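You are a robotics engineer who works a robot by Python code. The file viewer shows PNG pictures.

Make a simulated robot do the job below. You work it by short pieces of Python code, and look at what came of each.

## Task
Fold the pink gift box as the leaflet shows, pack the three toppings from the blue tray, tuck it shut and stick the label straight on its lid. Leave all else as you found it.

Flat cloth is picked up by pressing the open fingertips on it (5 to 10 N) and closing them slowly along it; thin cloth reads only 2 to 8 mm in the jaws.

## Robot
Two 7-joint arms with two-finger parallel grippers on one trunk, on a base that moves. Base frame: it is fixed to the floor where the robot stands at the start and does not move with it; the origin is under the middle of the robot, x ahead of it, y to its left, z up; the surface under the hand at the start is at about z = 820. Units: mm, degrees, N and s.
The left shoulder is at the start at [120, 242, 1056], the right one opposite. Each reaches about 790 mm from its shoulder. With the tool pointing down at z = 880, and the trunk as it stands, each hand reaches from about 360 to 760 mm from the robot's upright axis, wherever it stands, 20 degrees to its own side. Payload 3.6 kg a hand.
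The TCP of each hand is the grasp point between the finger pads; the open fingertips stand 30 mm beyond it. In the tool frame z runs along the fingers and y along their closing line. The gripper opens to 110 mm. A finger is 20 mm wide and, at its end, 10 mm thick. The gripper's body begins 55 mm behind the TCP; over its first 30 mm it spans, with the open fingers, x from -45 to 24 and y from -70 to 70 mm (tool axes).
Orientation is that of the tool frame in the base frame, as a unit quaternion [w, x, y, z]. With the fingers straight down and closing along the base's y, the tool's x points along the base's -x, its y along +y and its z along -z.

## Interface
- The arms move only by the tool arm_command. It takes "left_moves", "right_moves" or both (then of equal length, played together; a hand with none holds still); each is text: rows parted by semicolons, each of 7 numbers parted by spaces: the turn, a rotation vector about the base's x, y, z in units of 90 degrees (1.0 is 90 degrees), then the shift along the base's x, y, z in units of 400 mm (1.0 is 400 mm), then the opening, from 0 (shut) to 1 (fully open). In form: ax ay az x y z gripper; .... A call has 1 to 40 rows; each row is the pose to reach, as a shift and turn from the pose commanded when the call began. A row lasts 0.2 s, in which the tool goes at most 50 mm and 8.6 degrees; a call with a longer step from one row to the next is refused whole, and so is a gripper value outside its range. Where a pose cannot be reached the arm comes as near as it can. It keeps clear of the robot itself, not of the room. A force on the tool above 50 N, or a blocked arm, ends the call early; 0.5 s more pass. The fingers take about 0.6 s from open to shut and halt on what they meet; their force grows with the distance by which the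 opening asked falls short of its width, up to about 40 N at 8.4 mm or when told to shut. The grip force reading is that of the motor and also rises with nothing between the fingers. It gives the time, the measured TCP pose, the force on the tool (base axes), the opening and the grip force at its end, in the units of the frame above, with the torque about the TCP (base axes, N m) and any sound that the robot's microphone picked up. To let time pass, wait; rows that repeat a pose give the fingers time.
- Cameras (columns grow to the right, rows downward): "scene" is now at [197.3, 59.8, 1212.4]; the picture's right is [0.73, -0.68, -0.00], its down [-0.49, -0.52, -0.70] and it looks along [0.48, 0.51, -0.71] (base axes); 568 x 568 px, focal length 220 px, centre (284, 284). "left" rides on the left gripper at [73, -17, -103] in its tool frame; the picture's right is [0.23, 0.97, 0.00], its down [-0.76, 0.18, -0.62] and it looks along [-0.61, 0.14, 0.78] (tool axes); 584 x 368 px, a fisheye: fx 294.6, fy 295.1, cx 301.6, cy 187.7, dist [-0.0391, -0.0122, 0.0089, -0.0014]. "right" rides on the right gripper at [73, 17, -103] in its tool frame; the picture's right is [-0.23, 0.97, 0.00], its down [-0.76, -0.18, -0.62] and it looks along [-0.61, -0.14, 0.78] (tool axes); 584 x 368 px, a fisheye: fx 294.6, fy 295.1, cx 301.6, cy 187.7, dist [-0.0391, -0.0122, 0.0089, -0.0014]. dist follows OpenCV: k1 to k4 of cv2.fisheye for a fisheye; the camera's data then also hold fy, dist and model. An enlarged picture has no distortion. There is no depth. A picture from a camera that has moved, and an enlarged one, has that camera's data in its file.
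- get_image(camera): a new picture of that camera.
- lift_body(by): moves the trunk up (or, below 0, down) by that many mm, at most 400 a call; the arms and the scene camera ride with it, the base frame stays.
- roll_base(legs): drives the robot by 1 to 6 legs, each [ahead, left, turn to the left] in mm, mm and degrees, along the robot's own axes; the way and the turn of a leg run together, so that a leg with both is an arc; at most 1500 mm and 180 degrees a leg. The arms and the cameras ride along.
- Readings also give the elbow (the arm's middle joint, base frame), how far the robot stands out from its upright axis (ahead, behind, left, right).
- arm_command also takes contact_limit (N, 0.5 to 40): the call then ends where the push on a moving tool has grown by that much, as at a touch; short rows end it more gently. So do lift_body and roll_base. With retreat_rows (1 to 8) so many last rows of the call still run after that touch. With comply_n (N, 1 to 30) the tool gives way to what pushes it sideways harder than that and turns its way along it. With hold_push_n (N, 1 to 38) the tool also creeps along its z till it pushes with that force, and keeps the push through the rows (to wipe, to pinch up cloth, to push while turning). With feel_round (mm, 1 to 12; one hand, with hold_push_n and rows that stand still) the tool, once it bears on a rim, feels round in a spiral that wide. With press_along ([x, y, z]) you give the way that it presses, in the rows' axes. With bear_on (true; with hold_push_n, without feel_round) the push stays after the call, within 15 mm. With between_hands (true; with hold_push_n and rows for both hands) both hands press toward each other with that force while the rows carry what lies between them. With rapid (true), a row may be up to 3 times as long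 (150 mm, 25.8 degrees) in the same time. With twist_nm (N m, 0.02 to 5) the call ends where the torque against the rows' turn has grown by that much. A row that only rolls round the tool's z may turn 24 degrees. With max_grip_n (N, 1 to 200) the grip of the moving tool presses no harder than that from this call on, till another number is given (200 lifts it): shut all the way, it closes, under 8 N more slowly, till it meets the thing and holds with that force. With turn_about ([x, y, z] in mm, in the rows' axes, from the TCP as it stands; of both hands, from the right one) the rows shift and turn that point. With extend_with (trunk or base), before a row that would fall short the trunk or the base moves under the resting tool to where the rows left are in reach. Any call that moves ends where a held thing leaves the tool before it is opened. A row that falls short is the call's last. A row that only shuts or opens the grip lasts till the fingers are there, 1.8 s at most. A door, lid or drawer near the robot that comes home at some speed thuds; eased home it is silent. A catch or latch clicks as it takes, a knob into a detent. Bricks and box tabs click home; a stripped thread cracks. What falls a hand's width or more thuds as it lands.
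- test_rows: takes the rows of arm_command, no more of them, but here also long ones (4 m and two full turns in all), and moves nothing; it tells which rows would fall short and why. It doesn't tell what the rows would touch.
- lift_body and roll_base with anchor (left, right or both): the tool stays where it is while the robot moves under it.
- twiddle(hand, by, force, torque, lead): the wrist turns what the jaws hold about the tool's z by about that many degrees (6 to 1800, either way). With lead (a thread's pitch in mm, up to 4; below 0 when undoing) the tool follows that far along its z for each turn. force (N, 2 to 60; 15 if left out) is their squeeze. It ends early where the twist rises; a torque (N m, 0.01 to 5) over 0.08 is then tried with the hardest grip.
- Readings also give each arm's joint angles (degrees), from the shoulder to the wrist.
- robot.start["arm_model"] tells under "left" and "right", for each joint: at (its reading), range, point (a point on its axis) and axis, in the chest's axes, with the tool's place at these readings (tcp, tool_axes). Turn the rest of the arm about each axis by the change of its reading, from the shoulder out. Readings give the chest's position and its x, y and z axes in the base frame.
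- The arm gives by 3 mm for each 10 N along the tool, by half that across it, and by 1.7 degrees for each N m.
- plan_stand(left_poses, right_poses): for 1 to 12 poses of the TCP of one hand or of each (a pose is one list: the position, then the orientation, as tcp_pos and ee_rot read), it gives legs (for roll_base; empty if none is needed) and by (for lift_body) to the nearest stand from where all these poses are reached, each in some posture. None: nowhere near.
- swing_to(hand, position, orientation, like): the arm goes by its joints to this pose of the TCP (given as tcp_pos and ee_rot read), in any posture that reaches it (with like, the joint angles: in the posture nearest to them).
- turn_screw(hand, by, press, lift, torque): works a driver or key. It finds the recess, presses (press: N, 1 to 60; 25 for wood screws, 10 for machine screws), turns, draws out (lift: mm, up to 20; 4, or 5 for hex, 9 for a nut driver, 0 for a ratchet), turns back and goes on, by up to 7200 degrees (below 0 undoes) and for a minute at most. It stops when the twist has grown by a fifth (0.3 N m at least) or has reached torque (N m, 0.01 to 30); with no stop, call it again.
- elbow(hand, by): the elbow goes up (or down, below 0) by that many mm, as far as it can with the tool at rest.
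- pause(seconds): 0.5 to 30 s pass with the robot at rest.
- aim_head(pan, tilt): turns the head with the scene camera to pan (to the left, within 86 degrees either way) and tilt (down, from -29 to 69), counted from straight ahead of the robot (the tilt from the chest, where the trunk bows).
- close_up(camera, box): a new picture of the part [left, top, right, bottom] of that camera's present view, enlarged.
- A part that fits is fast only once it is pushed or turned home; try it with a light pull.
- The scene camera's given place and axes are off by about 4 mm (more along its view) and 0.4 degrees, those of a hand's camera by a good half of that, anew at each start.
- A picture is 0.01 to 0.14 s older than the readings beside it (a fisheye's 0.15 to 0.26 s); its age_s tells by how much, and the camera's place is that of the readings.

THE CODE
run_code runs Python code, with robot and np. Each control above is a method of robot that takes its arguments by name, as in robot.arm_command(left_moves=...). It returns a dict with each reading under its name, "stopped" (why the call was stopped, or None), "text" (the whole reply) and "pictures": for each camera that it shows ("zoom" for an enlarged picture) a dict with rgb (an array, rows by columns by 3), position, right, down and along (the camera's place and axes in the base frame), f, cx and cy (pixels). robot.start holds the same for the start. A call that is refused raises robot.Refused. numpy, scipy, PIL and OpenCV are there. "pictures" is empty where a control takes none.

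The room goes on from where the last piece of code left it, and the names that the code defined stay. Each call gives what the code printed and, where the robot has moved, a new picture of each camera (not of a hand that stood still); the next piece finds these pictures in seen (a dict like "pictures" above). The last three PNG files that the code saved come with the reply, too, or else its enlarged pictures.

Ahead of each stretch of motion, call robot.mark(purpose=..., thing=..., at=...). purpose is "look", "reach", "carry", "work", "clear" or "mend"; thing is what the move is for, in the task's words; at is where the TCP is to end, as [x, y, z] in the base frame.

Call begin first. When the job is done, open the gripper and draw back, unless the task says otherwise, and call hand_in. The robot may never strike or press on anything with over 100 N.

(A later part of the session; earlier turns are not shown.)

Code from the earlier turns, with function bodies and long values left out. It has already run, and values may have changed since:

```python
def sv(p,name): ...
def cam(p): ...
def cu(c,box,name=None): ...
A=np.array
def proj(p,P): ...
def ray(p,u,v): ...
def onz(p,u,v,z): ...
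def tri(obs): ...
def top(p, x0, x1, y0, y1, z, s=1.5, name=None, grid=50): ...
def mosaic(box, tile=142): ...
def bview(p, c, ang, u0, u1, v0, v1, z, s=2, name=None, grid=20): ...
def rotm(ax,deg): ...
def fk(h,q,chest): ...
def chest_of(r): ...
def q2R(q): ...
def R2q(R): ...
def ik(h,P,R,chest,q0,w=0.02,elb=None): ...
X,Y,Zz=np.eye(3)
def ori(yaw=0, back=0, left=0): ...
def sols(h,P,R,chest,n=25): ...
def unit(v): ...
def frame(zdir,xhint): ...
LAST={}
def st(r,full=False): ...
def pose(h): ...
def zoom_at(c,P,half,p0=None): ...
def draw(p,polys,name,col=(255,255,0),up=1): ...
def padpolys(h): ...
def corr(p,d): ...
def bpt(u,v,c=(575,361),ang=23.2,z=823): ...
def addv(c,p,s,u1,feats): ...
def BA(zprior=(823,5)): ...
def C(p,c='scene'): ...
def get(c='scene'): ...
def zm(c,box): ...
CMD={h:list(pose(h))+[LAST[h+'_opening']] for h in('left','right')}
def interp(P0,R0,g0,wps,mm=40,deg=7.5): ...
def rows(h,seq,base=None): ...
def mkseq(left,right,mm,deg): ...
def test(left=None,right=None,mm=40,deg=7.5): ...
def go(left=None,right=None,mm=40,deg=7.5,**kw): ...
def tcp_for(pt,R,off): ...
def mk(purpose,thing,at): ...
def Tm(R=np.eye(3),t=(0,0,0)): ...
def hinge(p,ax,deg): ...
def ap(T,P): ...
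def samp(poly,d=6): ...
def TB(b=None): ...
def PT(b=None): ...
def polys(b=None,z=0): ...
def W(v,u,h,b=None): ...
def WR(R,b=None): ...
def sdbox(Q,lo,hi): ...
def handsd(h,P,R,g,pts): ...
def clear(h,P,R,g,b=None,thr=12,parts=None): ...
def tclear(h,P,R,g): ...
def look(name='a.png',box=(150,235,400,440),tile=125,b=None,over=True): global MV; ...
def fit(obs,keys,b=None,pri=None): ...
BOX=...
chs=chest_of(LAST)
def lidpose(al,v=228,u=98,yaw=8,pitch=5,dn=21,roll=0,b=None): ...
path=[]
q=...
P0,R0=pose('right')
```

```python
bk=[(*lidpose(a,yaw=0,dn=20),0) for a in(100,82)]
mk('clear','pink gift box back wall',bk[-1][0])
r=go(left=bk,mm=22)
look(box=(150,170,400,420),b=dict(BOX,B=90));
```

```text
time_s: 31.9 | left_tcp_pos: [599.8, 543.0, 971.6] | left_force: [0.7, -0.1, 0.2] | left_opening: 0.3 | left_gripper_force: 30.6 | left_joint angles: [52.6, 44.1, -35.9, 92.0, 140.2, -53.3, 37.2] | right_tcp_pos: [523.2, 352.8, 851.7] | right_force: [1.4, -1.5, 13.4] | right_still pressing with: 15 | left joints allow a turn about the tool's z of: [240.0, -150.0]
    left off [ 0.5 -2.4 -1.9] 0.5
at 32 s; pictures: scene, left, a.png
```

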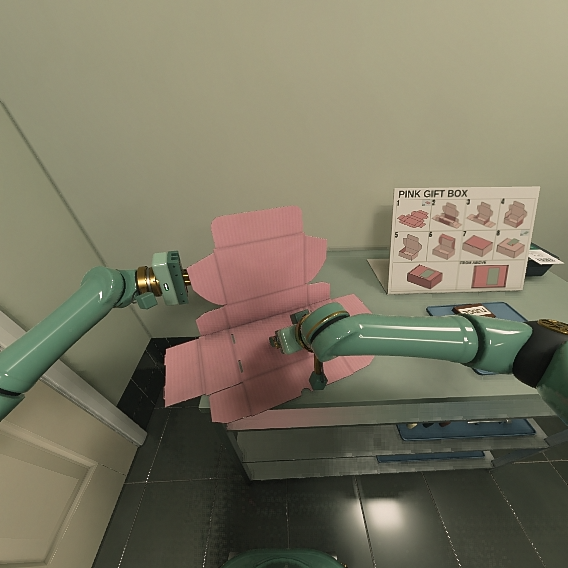

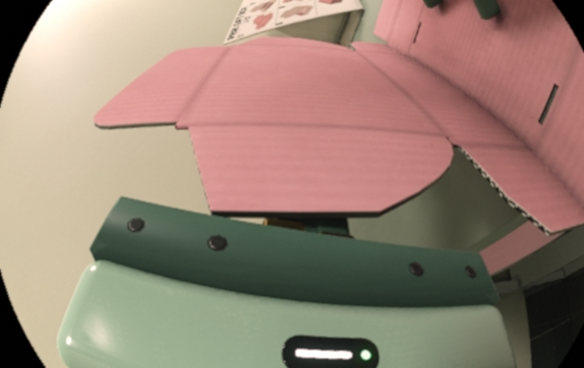

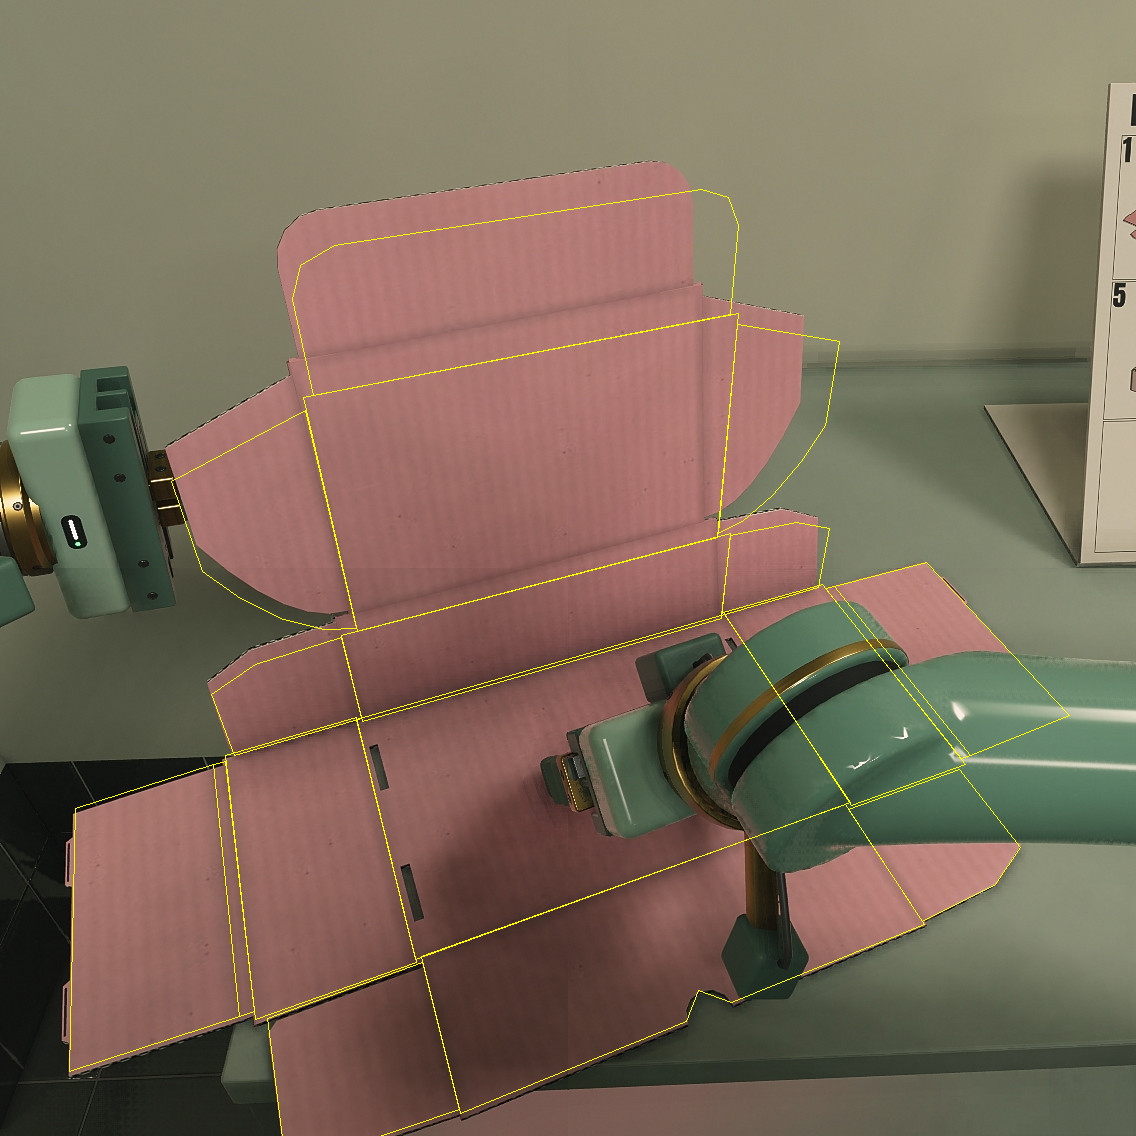

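```python
bk=[(*lidpose(a,yaw=y,dn=24),0) for a,y in((68,3),(55,6))]
mk('clear','pink gift box back wall',bk[-1][0])
r=go(left=bk,mm=18)
look(box=(150,170,400,420),b=dict(BOX,B=60));
```

```text
time_s: 33.6 | left_tcp_pos: [659.3, 569.4, 936.1] | left_force: [0.1, 0.2, -0.1] | left_opening: 0.3 | left_gripper_force: 31.0 | left_joint angles: [54.7, 37.4, -34.2, 76.3, 139.2, -55.6, 30.4] | right_tcp_pos: [523.2, 352.8, 851.7] | right_force: [0.4, -1.9, 14.5] | right_still pressing with: 15 | left joints allow a turn about the tool's z of: [220.0, -160.0]
    left off [ 0.2  1.6 -0.7] 0.3
at 34 s; pictures: scene, left, a.png
```

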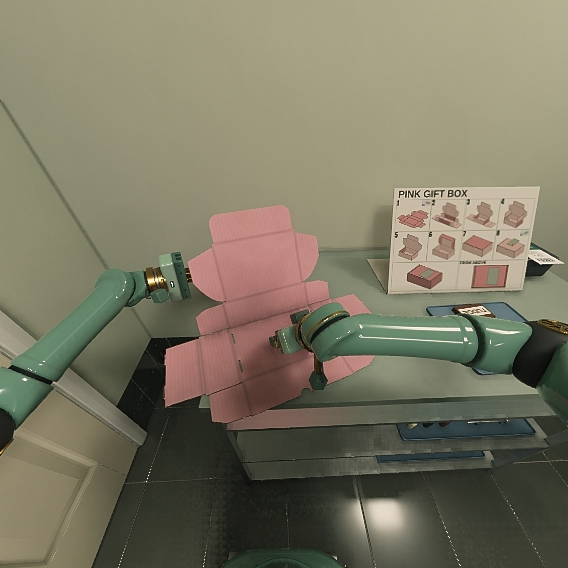

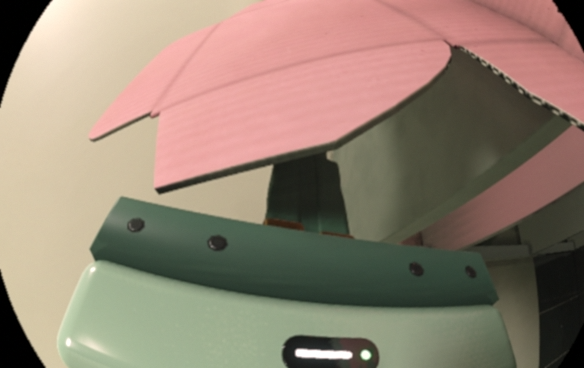

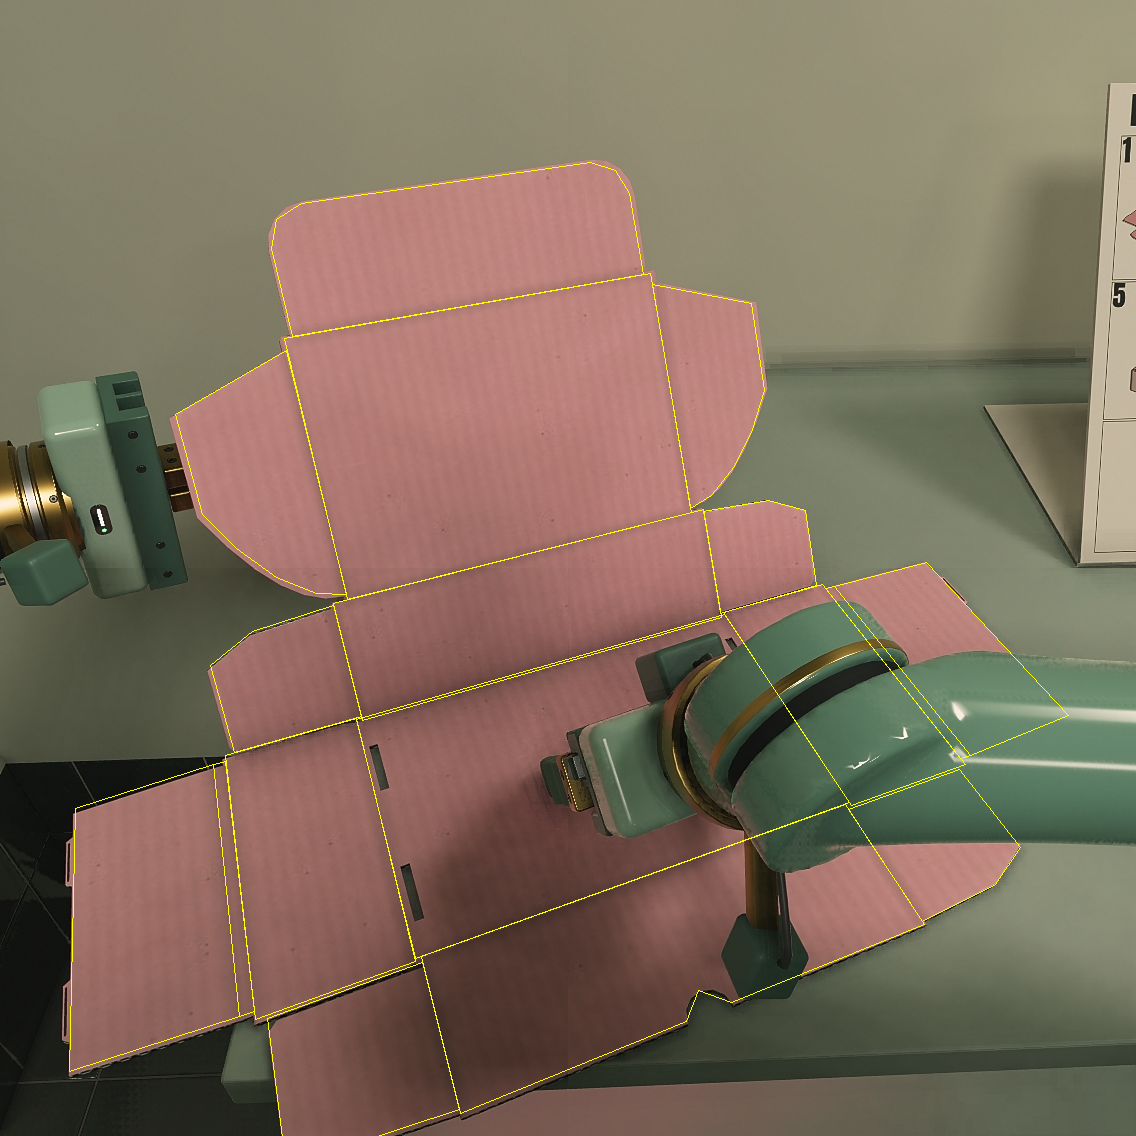

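```python
BOX['B']=61
P0,R0=pose('right');cpt=P0+R0@A([10,0,30]);print(ap(np.linalg.inv(TB()),cpt))
for tilt in(0,10,13):
    R=rotm(R0[:,1],-tilt)@R0;P=tcp_for(cpt,R,(10,0,30))
    print(tilt,np.round(R[:,2],2),clear('right',P,R,90,dict(BOX,B=137),thr=30),tclear('right',P,R,90))
q=LAST['left_joint angles']
for al in(120,128,137):
    P,R=lidpose(al,yaw=-3,dn=20);q,e=ik('left',P,R,chs,q)
    print(al,np.round(P),np.round(q),round(e),np.round(fk('left',q,chs)[2][3]),clear('left',P,R,0,dict(BOX,B=al),thr=25))
R=rotm(R0[:,1],-11)@R0;P=tcp_for(cpt,R,(10,0,30))
test(right=[(P,R,90)])
pa=[(*lidpose(a,yaw=y,dn=d),0) for a,y,d in((70,2,23),(85,0,20),(100,-1,20),(113,-3,20),(125,-3,20),(137,-3,20))]
test(left=pa)
```

```text
[-14.30568897 -24.89130025  -0.33193643]
0 [ 0.58  0.25 -0.78] {'f+:base': 0.9, 'f-:base': 0.6, 'f+:lid': 26.6, 'f-:lid': 23.6, 'body:lid': -14.8, 'wrist:lid': -15.8, 'body:tuck': 9.9, 'wrist:tuck': -25.1, 'f-:fR': 29.4, 'body:fR': 14.6} {'f+': 2.6, 'f-': 5.0}
10 [ 0.69  0.3  -0.66] {'f+:base': 1.1, 'f-:base': 0.5, 'cam:F': 23.5, 'body:lid': 5.4, 'wrist:lid': 10.5, 'body:tuck': 8.1, 'wrist:tuck': 10.9, 'body:fR': 29.5} {'f+': 2.6, 'f-': 5.0, 'cam': 19.9}
13 [ 0.72  0.31 -0.62] {'f+:base': 1.1, 'f-:base': 0.5, 'cam:F': 17.8, 'body:lid': 10.3, 'wrist:lid': 17.8, 'body:tuck': 14.9, 'wrist:tuck': 18.5} {'f+': 2.6, 'f-': 5.0, 'cam': 11.9}
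120 [506. 510. 966.] [ 42.  53. -36. 114. 133. -40.  40.] 0 [221. 863. 940.] {'f+:lid': 4.0, 'f-:lid': 8.7, 'f+:fL': 3.7, 'f-:fL': 9.2, 'body:fL': 17.1}
128 [488. 503. 956.] [ 39.  54. -36. 118. 131. -37.  39.] 0 [210. 867. 937.] {'f+:lid': 3.7, 'f-:lid': 9.4, 'f+:fL': 2.2, 'f-:fL': 9.9, 'body:fL': 17.3}
137 [470. 496. 942.] [ 35.  54. -37. 121. 128. -34.  37.] 0 [197. 868. 932.] {'f+:lid': 3.1, 'f-:lid': 10.5, 'f+:fL': 2.0, 'f-:fL': 11.0, 'body:fL': 17.6}
2 rows: every row is in reach
8 rows: every row is in reach
at 34 s; pictures: scene
```

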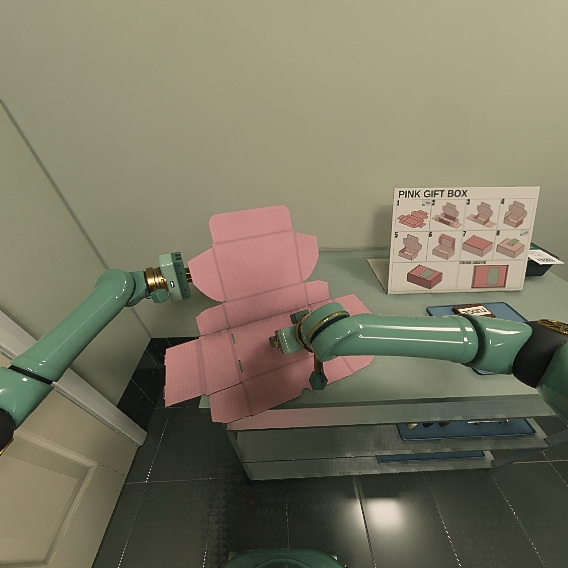

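```python
R=rotm(R0[:,1],-12)@R0;P=tcp_for(cpt,R,(10,0,30))
mk('work','pink gift box',P)
r=go(right=[(P,R,90,4)],hold_push_n=12,press_along=[0,0,-1],bear_on=True)
pa[-1]=(*lidpose(139,yaw=-3,dn=20),0)
mk('work','pink gift box back wall',pa[-1][0])
r=go(left=pa,mm=30)
look('b.png',box=(150,200,400,450),b=dict(BOX,B=138));
bk=[(*lidpose(a,yaw=y,dn=20),0) for a,y in((120,-3),(100,-1),(85,0),(70,2))]
mk('clear','pink gift box back wall',bk[-1][0])
r=go(left=bk,mm=30)
look(box=(150,170,400,420),b=dict(BOX,B=80));
```

```text
time_s: 34.8 | left_tcp_pos: [659.4, 569.8, 936.2] | left_force: [0.4, -0.8, -0.4] | right_tcp_pos: [518.2, 352.9, 850.1] | right_force: [0.3, 0.1, 9.0] | right_still pressing with: 12 | right_opening: 89.9 | right_gripper_force: 0.0 | right_joint angles: [76.1, 31.0, -88.8, 120.7, 40.6, -85.6, 98.5] | right joints allow a turn about the tool's z of: [140.0, -330.0]
    right off [0.4 2.4 1.3] 0.3
time_s: 37.6 | left_tcp_pos: [465.1, 495.7, 939.5] | left_force: [1.5, 2.1, -0.3] | left_opening: 0.3 | left_gripper_force: 31.1 | left_joint angles: [33.7, 54.3, -36.6, 121.8, 127.5, -32.8, 36.2] | right_tcp_pos: [518.3, 353.0, 849.9] | right_force: [-0.1, -0.6, 13.8] | right_still pressing with: 12 | left joints allow a turn about the tool's z of: [240.0, -170.0]
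    left off [-1.   0.7  0.8] 0.1
time_s: 39.7 | left_tcp_pos: [628.9, 554.8, 962.3] | left_force: [0.4, 0.7, 0.4] | left_opening: 0.3 | left_gripper_force: 30.8 | left_joint angles: [54.3, 40.5, -35.1, 84.5, 139.6, -55.7, 35.6] | right_tcp_pos: [518.5, 352.7, 850.0] | right_force: [0.5, -0.5, 12.1] | right_still pressing with: 12 | left joints allow a turn about the tool's z of: [230.0, -150.0]
    left off [ 2.3 -0.9  0.3] 0.3
at 40 s; pictures: scene, right, left, b.png, a.png
```

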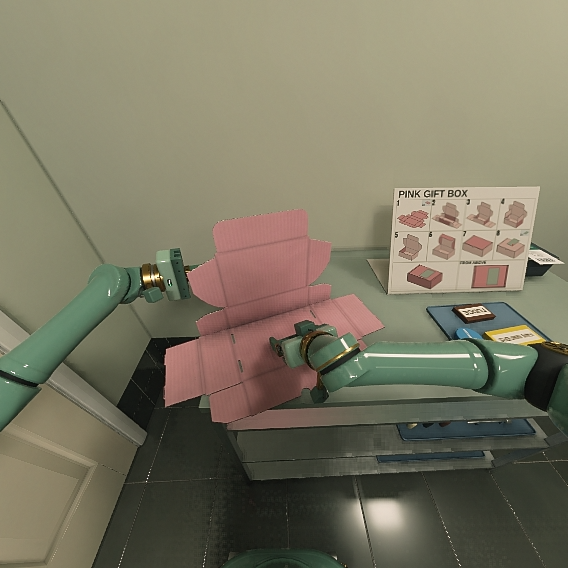

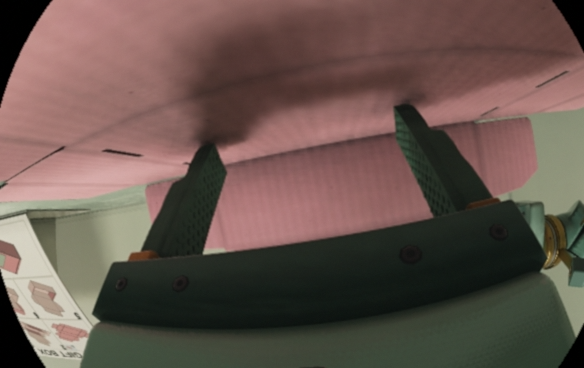

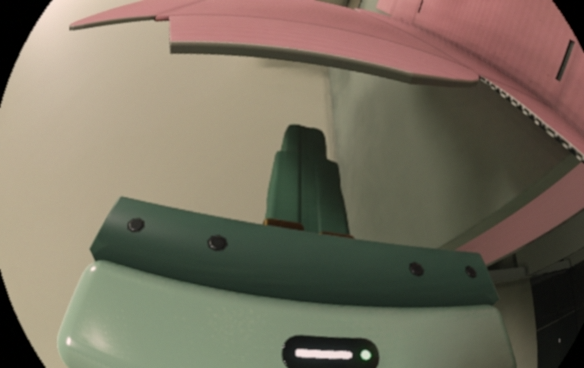

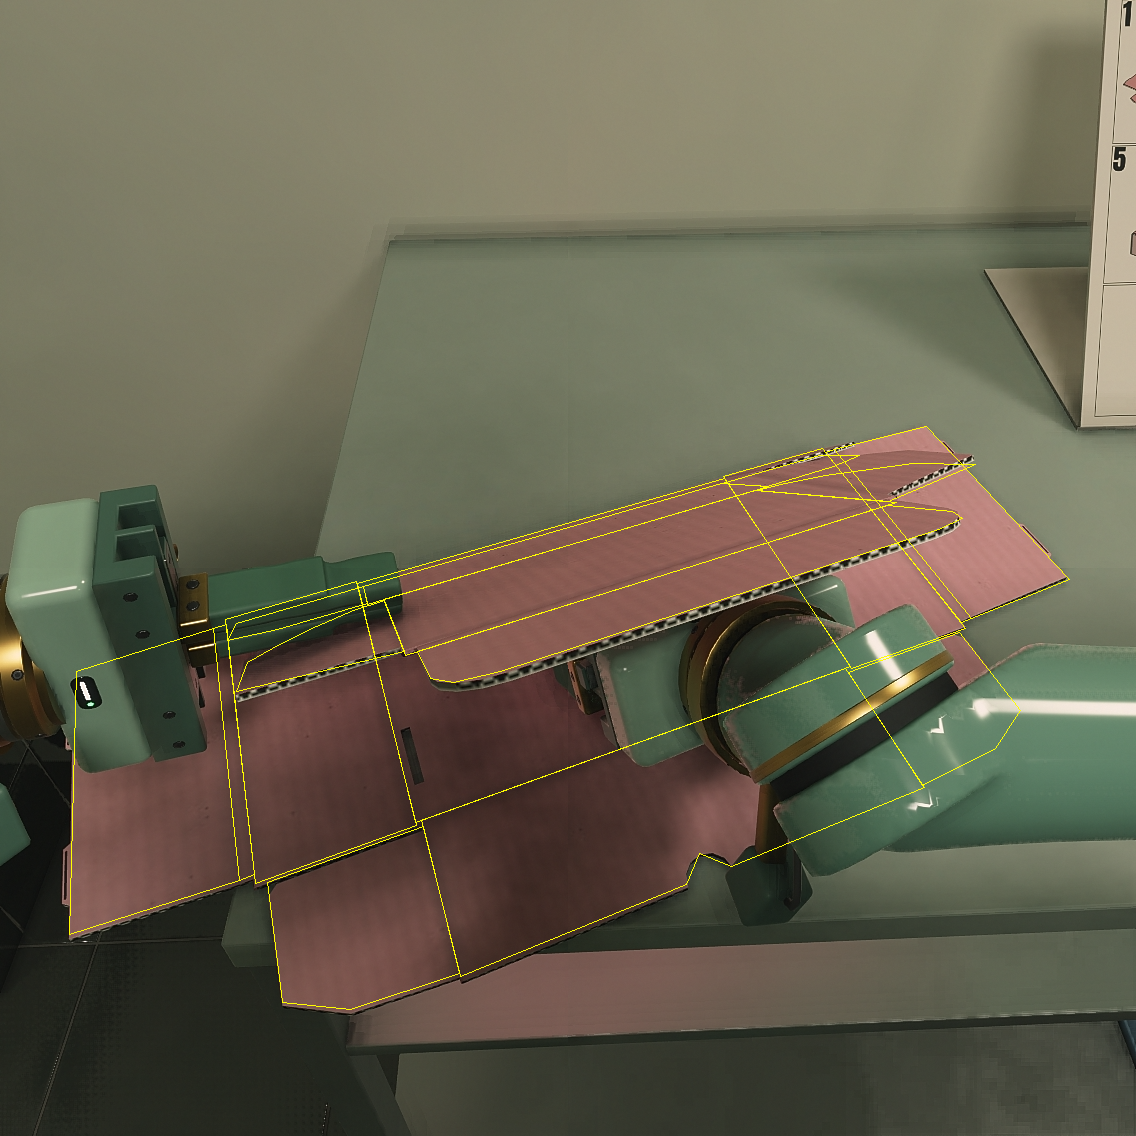

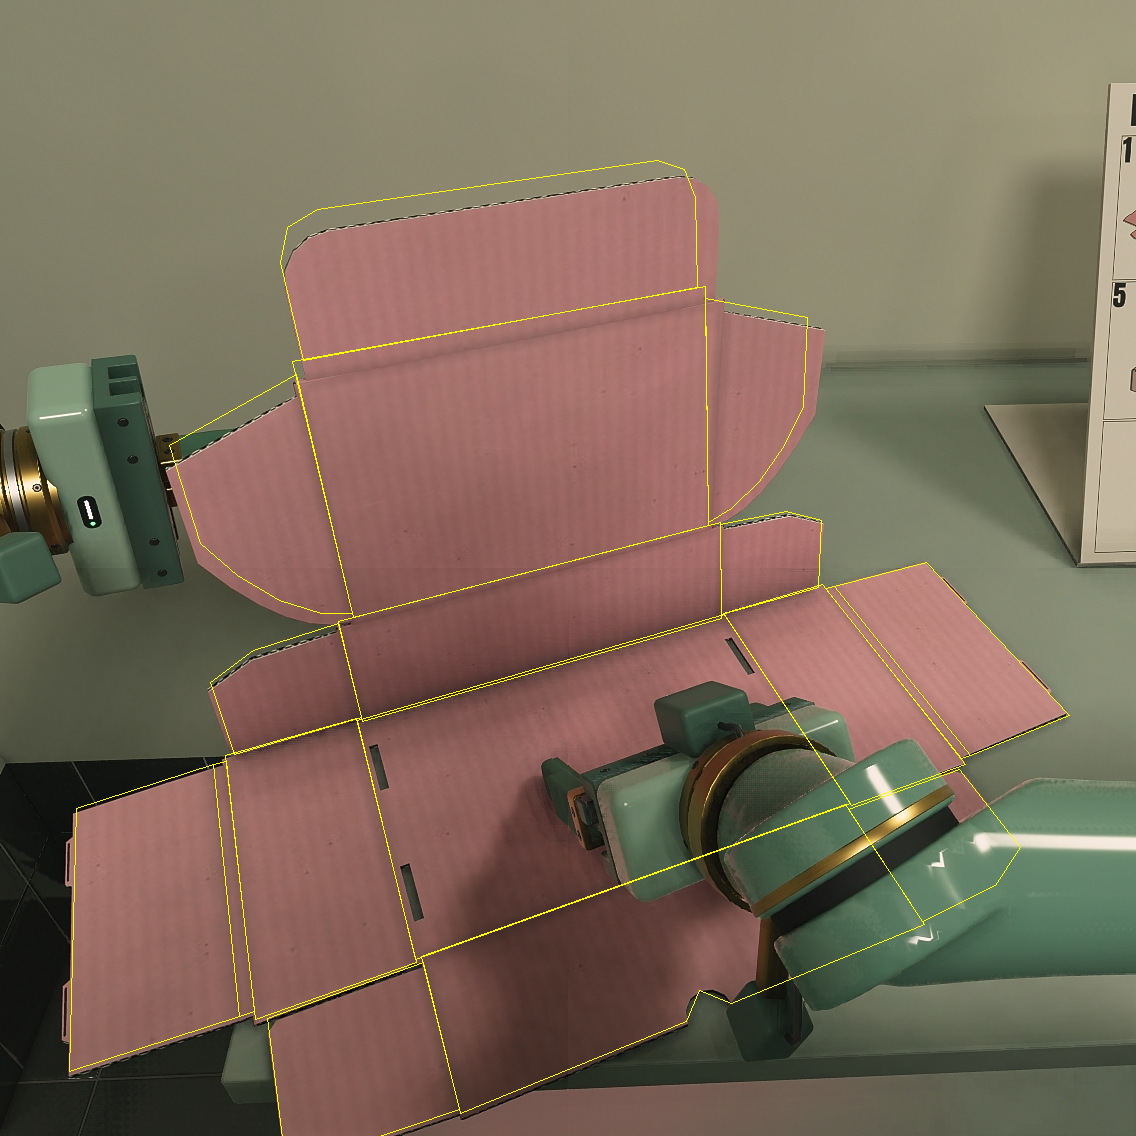

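```python
BOX=fit([(MV,'base',(39.3,109.3),(379,767)),(MV,'base',(-39.3,109.3),(412,892)),(MV,'base',(39.3,-109.3),(739,656)),(MV,'fR',(261,-166),(824,329)),(MV,'fL',(261,166),(167,470)),(MV,'eBR',(127.5,-182),(821,523)),(MV,'eBL',(127.5,182),(211,691)),(MV,'lid',(289.4,-104.6),(723,301)),(MV,'lid',(289.4,104.6),(297,382)),(MV,'B',(144.4,112.7),(341,630)),(MV,'B',(144.4,-112.7),(724,528))],['x','y','a','B','lid','fL','fR','eBL','eBR'])
```

```text
{'x': 537.2, 'y': 385.6, 'a': 21.0, 'B': 84.9, 'lid': 1.3, 'fL': 2.1, 'fR': -0.5, 'eBL': 0.3, 'eBR': -1.9} res [ 0.3 -0.3  0.2 -0.1  0.7  0.  -0.4  0.5  0.8 -0.2  0.7 -0.7 -1.   0.1
 -0.  -0.2 -0.1  0.3 -1.3  0.1  0.2  0.1]
at 40 s; pictures: none, as the robot has not moved
```

```python
for k in('fL','fR','eBL','eBR'):BOX[k]=0
def chk(h,path,bs=None,thr=10,q=None,other=None):
    chs=chest_of(LAST);q=q or LAST[h+'_joint angles']
    for i,w in enumerate(path):
        P,R,g=w[:3];q,e=ik(h,P,R,chs,q);bb=dict(BOX,**(bs[i] if bs else {}))
        print(i,bs[i] if bs else '',np.round(P),np.round(q).astype(int),round(e),'elb',np.round(fk(h,q,chs)[2][3]),clear(h,P,R,g,bb,thr),tclear(h,P,R,g),clear(*other,bb,thr,parts=['body','wrist','cam']) if other else '')
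RH=WR(ori(0,10,0));PH=tcp_for(W(14,-32,0),RH,(10,0,30))
P0,R0=pose('right')
rp=[(P0+[0,0,12],R0,90),(PH+[0,0,12],RH,90),(PH+[0,0,4],RH,90)]
chk('right',rp);test(right=rp)
def fw(al,th,s=None,rho=None,u=108,gap=0,lt=12):
    R=WR(rotm(Y,-th)@ori(0,0,lt));T=PT(dict(BOX,F=al))['F']
    if s is not None: return tcp_for(ap(T,[-144.4-gap,u,-3]),R,(-10,0,30-s)),R,0
    return tcp_for(ap(T,[-74-rho,u,-3-gap]),R,(-10,0,30)),R,0
fp=[fw(0,30,s=-25,gap=12),fw(0,30,s=20,gap=4),fw(10,30,s=19),fw(25,30,s=17),fw(42,30,s=15,u=104),fw(60,28,rho=57,u=100),fw(80,24,rho=56,u=97),fw(100,20,rho=55,u=95),fw(120,15,rho=54,u=95),fw(139,12,rho=54,u=95)]
chk('left',fp,[dict(F=a) for a in(0,0,10,25,42,60,80,100,120,139)],other=('right',PH,RH,90),q=[90,45,-90,120,100,-100,100])
w1=lidpose(72,yaw=0,u=205,dn=20)
Rm=WR(ori(0,20,45));w2=(W(-40,235,135),Rm,0)
ap_=[(*w1,0),w2,(fp[0][0]+[0,20,30],fp[0][1],0),fp[0],fp[1]]
test(left=ap_+fp[2:])
for P,R,g in interp(*pose('left'),0,ap_): print(np.round(P),clear('left',P,R,g,thr=20))
```

```text
0  [518. 353. 862.] [ 77  31 -88 121  43 -87  99] 0 elb [354.   7. 986.] {} {'f+': 15.8, 'f-': 16.0} 
1  [566. 362. 866.] [  88   14  -80   84  102 -107   80] 0 elb [ 400.   95. 1035.] {} {'f+': 15.2, 'f-': 15.1} 
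2  [566. 362. 858.] [  88   14  -80   83  101 -106   80] 0 elb [ 399.   95. 1031.] {'f+:base': 4.3, 'f-:base': 4.3} {'f+': 7.5, 'f-': 7.2} 
8 rows: every row is in reach
0 {'F': 0} [315. 428. 861.] [  45   18  -76  142   78 -162  170] 39 elb [267. 694. 851.] {} {} {}
1 {'F': 0} [347. 430. 823.] [  45   19  -76  138   77 -162  170] 6 elb [268. 698. 852.] {'f+:F': 2.9, 'f-:F': 2.9, 'f+:eFL': 4.1, 'f-:eFL': 5.9} {'f+': 11.8, 'f-': 9.0} {}
2 {'F': 10} [350. 432. 836.] [  46   19  -75  139   80 -162  170] 11 elb [275. 702. 858.] {'f+:F': -0.4, 'f-:F': -0.4, 'f+:eFL': 0.7, 'f-:eFL': 3.6} {'f+': 8.0, 'f-': 5.2} {}
3 {'F': 25} [354. 434. 855.] [  49   20  -73  141   84 -162  170] 18 elb [286. 706. 867.] {'f+:F': -0.1, 'f-:F': -0.1, 'f+:eFL': 0.7, 'f-:eFL': 3.7} {'f+': 13.9, 'f-': 14.7} {}
4 {'F': 42} [365. 434. 875.] [  52   20  -70  142   89 -162  170] 23 elb [301. 708. 880.] {'f+:F': 0.1, 'f-:F': 0.1, 'f+:eFL': 0.6, 'f-:eFL': 7.5} {} {}
5 {'F': 60} [381. 439. 891.] [ 108   22 -106  138   90 -106  170] 14 elb [ 401.  715. 1126.] {'f+:F': -0.3, 'f-:F': -0.3, 'f+:eFL': -0.2, 'f-:eFL': 8.6} {} {}
6 {'F': 80} [401. 444. 899.] [ 108   24 -104  136   92 -105  167] 0 elb [ 398.  725. 1129.] {'f+:F': 0.7, 'f-:F': 0.7, 'f+:eFL': 3.8} {} {}
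7 {'F': 100} [421. 449. 900.] [ 107   28 -101  132   94 -100  157] 0 elb [ 390.  746. 1120.] {'f+:F': -0.1, 'f-:F': 1.7, 'f+:eFL': 6.1} {} {}
8 {'F': 120} [440. 457. 894.] [104  31 -98 127  96 -96 147] 0 elb [ 383.  764. 1108.] {'f+:F': -0.9, 'f-:F': 1.6, 'f+:eFL': 6.2} {} {}
9 {'F': 139} [454. 462. 884.] [101  33 -97 123  97 -93 141] 0 elb [ 378.  772. 1097.] {'f+:F': -1.0, 'f-:F': 1.5, 'f+:eFL': 6.2} {} {}
25 rows: left hand would fall short: row 9, 10, 11, 12, 13, 14, 15, 16, 17, 18, 19, 20, 21, 22, 23 (row 9: joint 4 at its end (1 is at the shoulder); short by 21.0 mm and 5.0 degrees; another posture of the arm reaches the last pose; with extend_with the robot looks for a place from which the rows are in reach)
[613. 588. 963.] {}
[597. 621. 964.] {}
[581. 654. 965.] {}
[554. 644. 964.] {}
[526. 633. 963.] {}
[498. 622. 961.] {}
[471. 612. 960.] {}
[443. 601. 959.] {}
[416. 591. 957.] {}
[396. 562. 944.] {}
[375. 534. 931.] {}
[355. 505. 918.] {}
[335. 477. 904.] {}
[315. 448. 891.] {}
[315. 428. 861.] {}
[331. 429. 842.] {'f+:F': 7.3, 'f-:F': 7.9, 'f+:eFL': 8.7, 'f-:eFL': 10.0}
[347. 430. 823.] {'f+:F': 2.9, 'f-:F': 2.9, 'f+:eFL': 4.1, 'f-:eFL': 5.9}
at 40 s; pictures: scene
```

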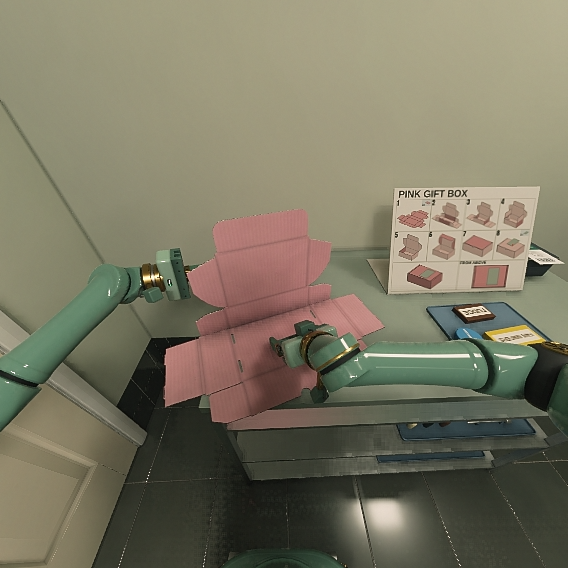

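```python
def fw(al,th,s=None,rho=None,u=108,gap=0,lt=12):
    R=WR(rotm(Y,-th)@ori(0,0,lt));T=PT(dict(BOX,F=al))['F']
    if s is not None: return tcp_for(ap(T,[-144.4-gap,u,-3]),R,(-10,0,30-s)),R,0
    return tcp_for(ap(T,[-74-rho,u,-3-gap]),R,(-10,0,30)),R,0
def ear(n,be,R,rho=46,hh=15,off=13):
    s_=1 if n[2]=='L' else -1;sv_=-1 if n[1]=='F' else 1
    T=PT(dict(BOX,**{n:be}))[n];p=ap(T,[sv_*(74+hh),s_*(112.7+rho),-3-off]);p[2]=BOX['z']+hh
    return p-30*R[:,2],R,0
def side_up(n,ga,lam,g,s=None,rho=127,gap=0,v=0):
    s_=1 if n=='L' else -1;R=WR(ori(0,0,s_*lam));T=PT(dict(BOX,**{'S'+n:ga}))['S'+n]
    if s is not None:return tcp_for(ap(T,[v,s_*(262.5+gap),-3]),R,(0,-s_*(g/2+10),30-s)),R,g
    return tcp_for(ap(T,[v,s_*(115.5+rho),-3-gap]),R,(0,-s_*(g/2+10),30)),R,g
def roll(n,ph,lam,r=55,g=None,v=0,uo=117.5):
    s_=1 if n=='L' else -1;R=WR(ori(0,0,s_*lam))
    T=PT(dict(BOX,**{'S'+n:90,'T'+n:ph/2,'I'+n:ph/2}))['I'+n];p=ap(T,[v,s_*(193.5+r),-3])
    pu=abs(ap(np.linalg.inv(TB()),p)[1])
    if g is None:g=(uo-pu)/np.cos(np.radians(lam))
    return tcp_for(p,R,(0,-s_*(g/2+(10 if ph<90-lam else 0)),30)),R,g
BOX['F']=0
seqL=[fw(0,30,s=20,gap=4),fw(42,30,s=15,u=104),fw(139,12,rho=54,u=95)]
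sv0=dict(BOX);BOX['F']=87
seqL+=[ear('eFL',0,WR(ori(0,12,12))),ear('eFL',135,WR(ori(0,5,12))),ear('eBL',0,WR(ori(0,0,50))),ear('eBL',135,WR(ori(0,8,20))),side_up('L',0,45,70,s=20),side_up('L',90,28,70),roll('L',90,28),roll('L',180,0,50)]
BOX=sv0
for name,dx,dz,cxx,bow in[('back100',-100,0,83,13),('lift100',0,100,45,6.5),('both',-60,60,60,9),('back130',-130,0,83,13)]:
    c=(A([dx+cxx,386,1110+dz]),rotm(Y,bow));print(name)
    for P,R,g in seqL:
        q,e=ik('left',P,R,c,[90,40,-80,110,110,-90,90],w=0.03);print('   ',np.round(q).astype(int),round(e))
    q,e=ik('right',PH,RH,c,[90,20,-80,90,100,-100,90],w=0.03);print('  R',np.round(q).astype(int),round(e))
```

```text
back100
    [  79   23  -93  124   74 -119  157] 0
    [  92   23  -94  125   84 -116  157] 0
    [ 95  28 -87 101  99 -95 121] 0
    [ 91  40 -87 119  95 -97 132] 0
    [ 93  27 -86  91 105 -92 114] 0
    [ 71  40 -57  69 124 -70  51] 0
    [ 89  29 -81  82  99 -83  99] 0
    [ 59  65 -65  95 125 -54  43] 0
    [ 94  45 -75  97 119 -87  96] 0
    [ 90  33 -76  88 111 -82  96] 0
    [  98   20  -90   74  119 -105  108] 0
  R [ 91   0 -78  46  99 -97  53] 0
lift100
    [  52   23  -96  121   50 -118  155] 0
    [  61   23  -95  126   63 -123  160] 0
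    [ 74  31 -90 109  80 -91 129] 0
    [ 66  41 -90 124  73 -94 137] 0
    [ 74  30 -90 100  87 -85 120] 0
    [ 51  44 -59  77 119 -55  41] 0
    [ 71  33 -85  93  83 -72 105] 0
    [ 37  64 -66  94 123 -40  26] 0
    [ 76  52 -80 111 102 -72  97] 0
    [ 72  38 -81 100  94 -69  99] 0
    [ 81  25 -95  87 105 -94 113] 0
  R [ 75   8 -86  64  90 -87  62] 0
both
    [  63   23  -93  120   60 -116  152] 0
    [  74   24  -94  123   71 -117  155] 0
    [ 83  29 -88 102  89 -91 122] 0
    [ 77  40 -88 119  83 -93 132] 0
    [ 82  27 -88  93  96 -87 114] 0
    [ 61  39 -58  69 122 -64  44] 0
    [ 79  29 -83  84  91 -76  99] 0
    [ 47  62 -65  91 124 -49  34] 0
    [ 83  47 -77 101 111 -79  94] 0
    [ 80  35 -79  91 103 -75  95] 0
    [ 88  21 -92  76 111 -98 107] 0
  R [ 82   2 -82  49  94 -90  53] 0
back130
    [  80   23  -91  119   72 -114  149] 0
    [  90   24  -91  119   82 -112  149] 0
    [ 95  26 -86  93  99 -94 115] 0
    [ 91  38 -86 112  95 -95 126] 0
    [ 93  23 -85  82 106 -92 108] 0
    [ 75  34 -56  57 125 -74  47] 0
    [ 90  24 -80  72 101 -82  93] 0
    [ 60  59 -62  87 126 -60  44] 0
    [ 94  41 -74  88 120 -88  92] 0
    [ 91  29 -75  78 112 -83  91] 0
    [  97   15  -88   62  119 -106  102] 0
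  R [ 95 -13 -77  15 100 -90  34] 1
at 40 s; pictures: none, as the robot has not moved
```

```python
mk('clear','pink gift box',pose('right')[0]+[0,0,110])
r=st(robot.lift_body(by=110),True)
fp=[fw(0,30,s=-25,gap=12),fw(0,30,s=20,gap=4),fw(10,30,s=19),fw(25,30,s=17),fw(42,30,s=15,u=104),fw(60,28,rho=57,u=100),fw(80,24,rho=56,u=97),fw(100,20,rho=55,u=95),fw(120,15,rho=54,u=95),fw(139,12,rho=54,u=95)]
look(box=(150,200,400,450));
```

```text
time_s: 41.6 | left_tcp_pos: [628.3, 554.3, 1070.5] | left_ee_rot: [0.131, -0.145, 0.722, -0.663] | left_force: [-0.2, 0.7, -0.2] | left_ft_torque: [0.0, 0.0, -0.02] | left_opening: 0.3 | left_gripper_force: 30.8 | left_joint angles: [50.4, 30.8, -26.5, 72.8, 134.2, -67.3, 39.0] | left_elbow: [272.9, 772.7, 1036.0] | right_tcp_pos: [519.3, 351.2, 952.4] | right_ee_rot: [0.415, -0.181, 0.887, 0.086] | right_force: [0.5, 0.5, 0.3] | right_ft_torque: [-0.02, -0.02, 0.0] | right_opening: 89.9 | right_gripper_force: 0.1 | right_joint angles: [42.9, 21.2, -55.3, 112.4, 37.2, -87.3, 66.4] | right_elbow: [250.6, 54.2, 987.4] | trunk travel left (down, up): [-334.0, 429.0] | robot x, y, heading: [-1.9, 383.0, -0.5] | stands out: [648.0, 271.0, 463.0, 402.0] | chest position: [45.7, 384.6, 1220.6] | chest axes: [[0.9928, -0.0033, -0.12], [0.0033, 1.0, -0.0001], [0.12, -0.0003, 0.9928]] | head pan, tilt: [0.1, 40.0]
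at 42 s; pictures: scene, right, left, a.png
```

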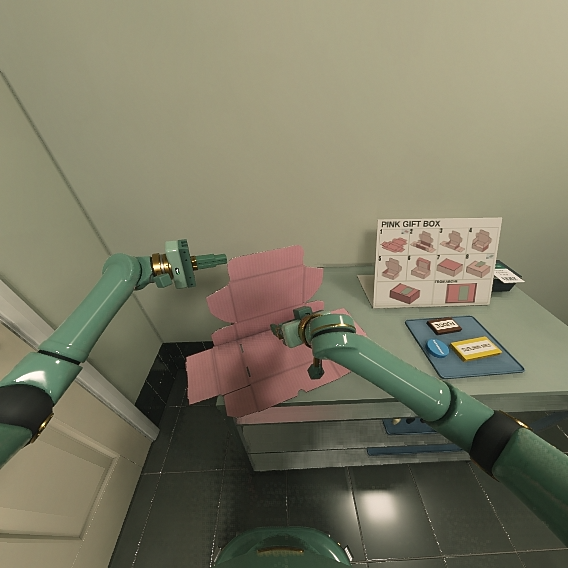

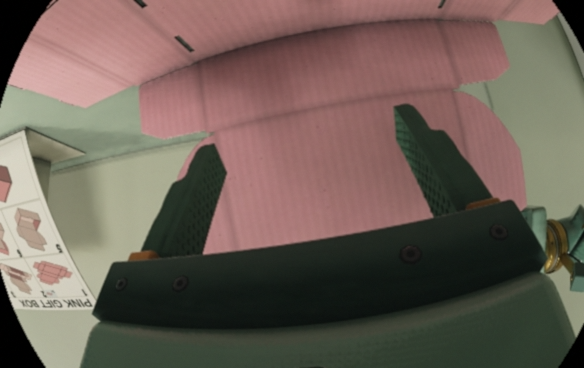

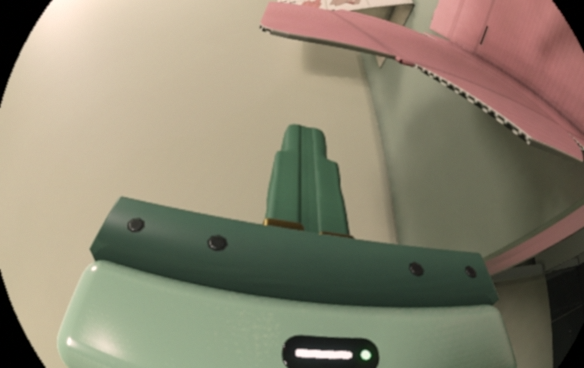

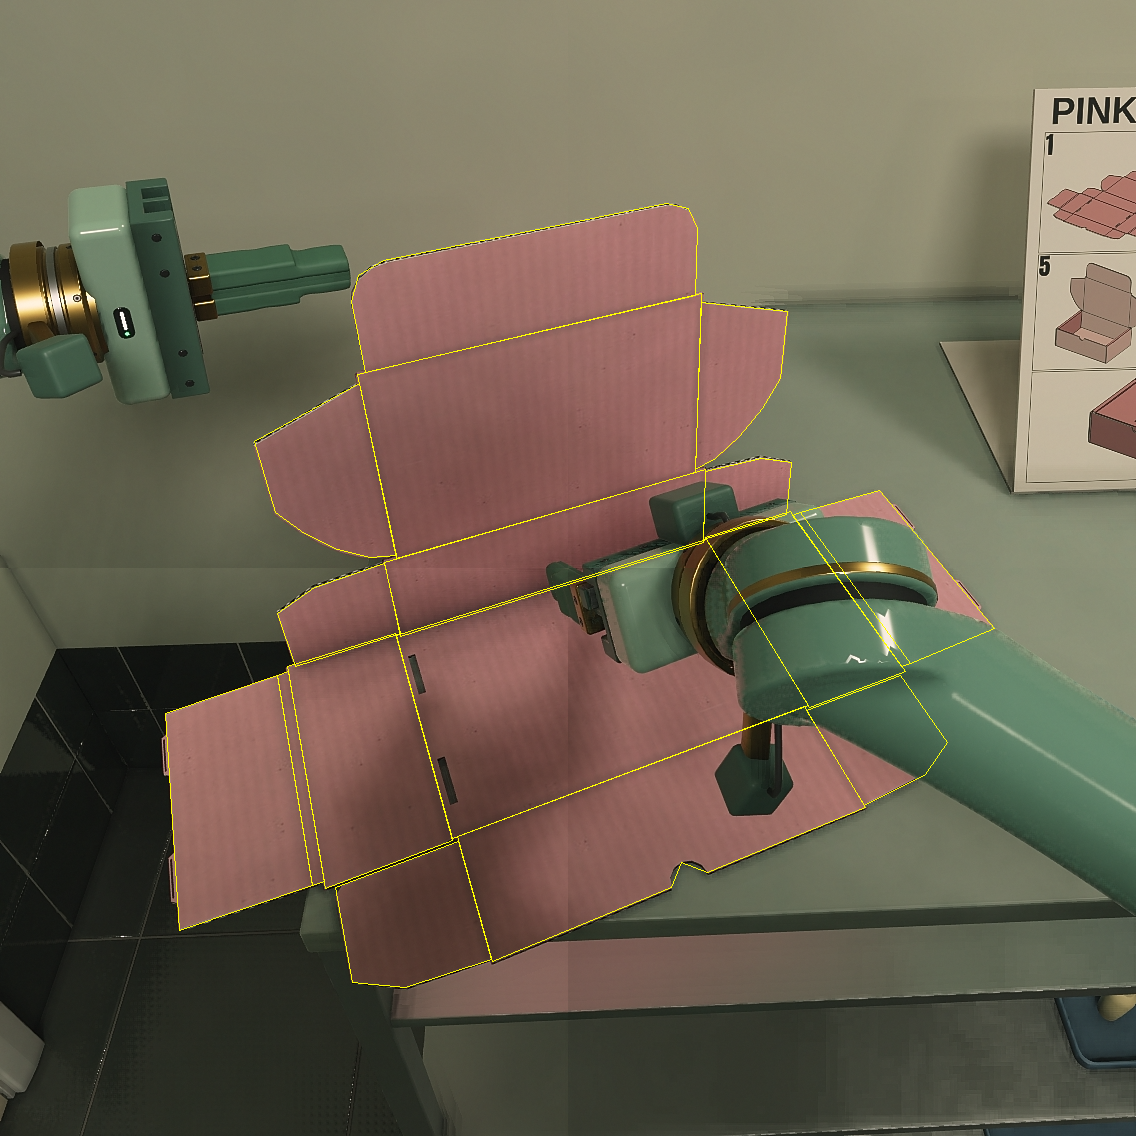

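```python
def sweep(h,path,b=None,thr=15,mm=40):
    out={}
    for i,(P,R,g) in enumerate(interp(*pose(h),CMD[h][2],path,mm/2,4)):
        for k,v in list(clear(h,P,R,g,b,thr).items())+[('T:'+k,v) for k,v in tclear(h,P,R,g).items() if v<thr]:
            if k not in out or v<out[k][0]:out[k]=(v,i)
    print(h,'sweep',out)
rp=[(PH+[0,0,25],RH,90),(PH+[0,0,5],RH,90)]
Pl,Rl=pose('left')
Rm=WR(ori(0,15,55))
ap_=[(W(125,175,250),Rl,0),(W(20,200,210),Rm,0),(fp[0][0]+[10,30,45],fp[0][1],0),fp[0]]
sweep('left',ap_);sweep('right',rp)
test(left=ap_+fp[1:],right=rp)
```

```text
left sweep {}
right sweep {'f+:base': (5.3, 11), 'f-:base': (5.3, 11), 'T:f+': (8.4, 11), 'T:f-': (8.2, 11)}
26 rows: left hand would fall short: row 14, 15, 16, 17 (row 14: the arm would meet the robot's body; short by 11.0 mm and 2.0 degrees; another posture of the arm reaches the last pose; with extend_with the robot looks for a place from which the rows are in reach)
at 42 s; pictures: scene
```

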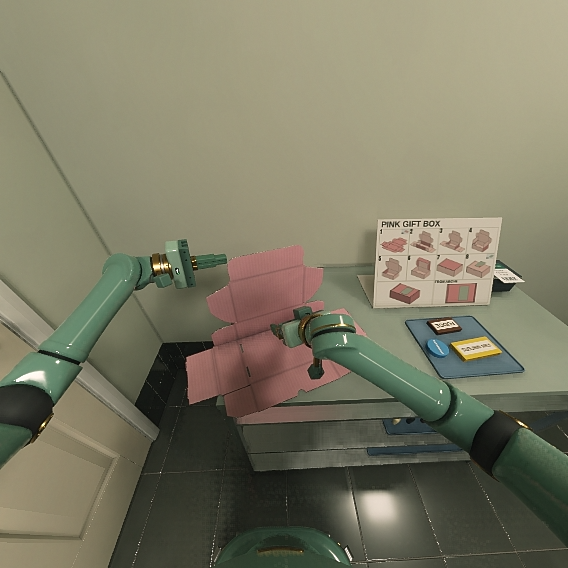

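```python
for th,lt in[(30,12),(27,15),(25,15)]:
    fp=[fw(0,14,s=-22,gap=8,lt=lt+5),fw(0,th,s=18,gap=3,lt=lt),fw(10,th,s=18,lt=lt),fw(25,th,s=17,lt=lt),fw(42,th,s=15,u=104,lt=lt),fw(60,th-2,rho=57,u=100),fw(80,22,rho=56,u=97),fw(100,19,rho=55,u=95),fw(120,15,rho=54,u=95),fw(139,12,rho=54,u=95)]
    ap_=[(W(125,175,250),Rl,0),(W(20,200,200),Rm,0),(W(-120,160,100),WR(ori(0,10,25)),0),fp[0]]
    if 'every' in test(left=ap_+fp[1:],right=rp):break
sweep('left',ap_+[fp[1]]);print(th,lt)
```

```text
26 rows: every row is in reach
left sweep {'f+:F': (1.1, 29), 'f-:F': (1.1, 29), 'f+:eFL': (2.4, 29), 'f-:eFL': (4.1, 28), 'T:f-': (8.8, 30), 'T:f+': (11.4, 30)}
30 12
at 42 s; pictures: scene
```

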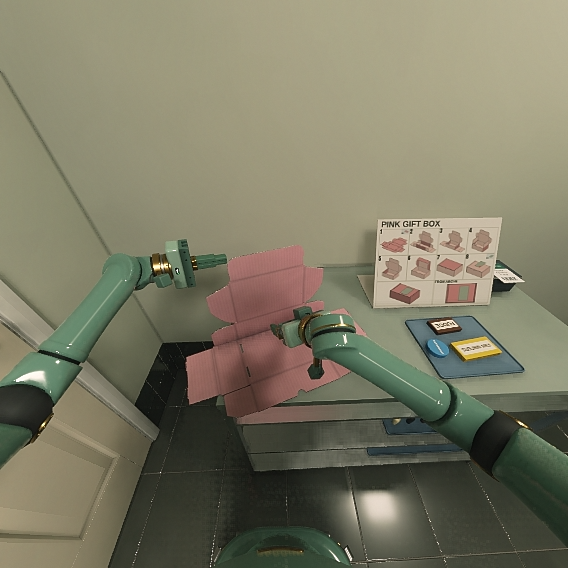

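```python
mk('reach','pink gift box front wall',fp[0][0])
r=go(left=ap_,right=rp)
mk('work','pink gift box',PH)
P,R=pose('right')
r=go(right=[(P+[0,0,-4],R,90,2),(P+[0,0,-4],R,90,4)],hold_push_n=22,press_along=[0,0,-1],bear_on=True)
look(box=(150,200,400,450));
```

```text
time_s: 45.0 | left_tcp_pos: [330.5, 435.8, 865.6] | left_force: [0.1, 0.2, 0.2] | left_opening: 0.3 | left_gripper_force: 30.8 | left_joint angles: [39.6, 28.8, -73.3, 129.3, 61.4, -114.6, 138.9] | right_tcp_pos: [564.8, 360.5, 860.6] | right_force: [-0.2, -0.8, 0.4] | right_opening: 89.9 | right_gripper_force: 0.1 | right_joint angles: [57.8, 1.5, -53.1, 63.2, 69.3, -106.5, 57.4] | left joints allow a turn about the tool's z of: [360.0, -80.0] | right joints allow a turn about the tool's z of: [130.0, -230.0]
    left off [ 0.  -2.4  0.4] 0.2
    right off [-1.3 -1.9  1.9] 0.2
time_s: 46.3 | left_tcp_pos: [329.2, 436.8, 866.6] | left_force: [0.0, -0.5, 0.0] | left_mean force: [-0.05, -0.02, 0.14] | right_tcp_pos: [565.7, 360.7, 852.7] | right_force: [-1.0, -3.5, 20.6] | right_mean force: [-1.03, -3.94, 23.23] | right_still pressing with: 22 | right_opening: 89.9 | right_gripper_force: 0.0 | right_joint angles: [57.6, 1.0, -53.3, 61.8, 68.2, -104.8, 56.1] | right joints allow a turn about the tool's z of: [130.0, -230.0]
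    right off [ 0.9  0.2 -3.9] 0.4
at 46 s; pictures: scene, right, left, a.png
```

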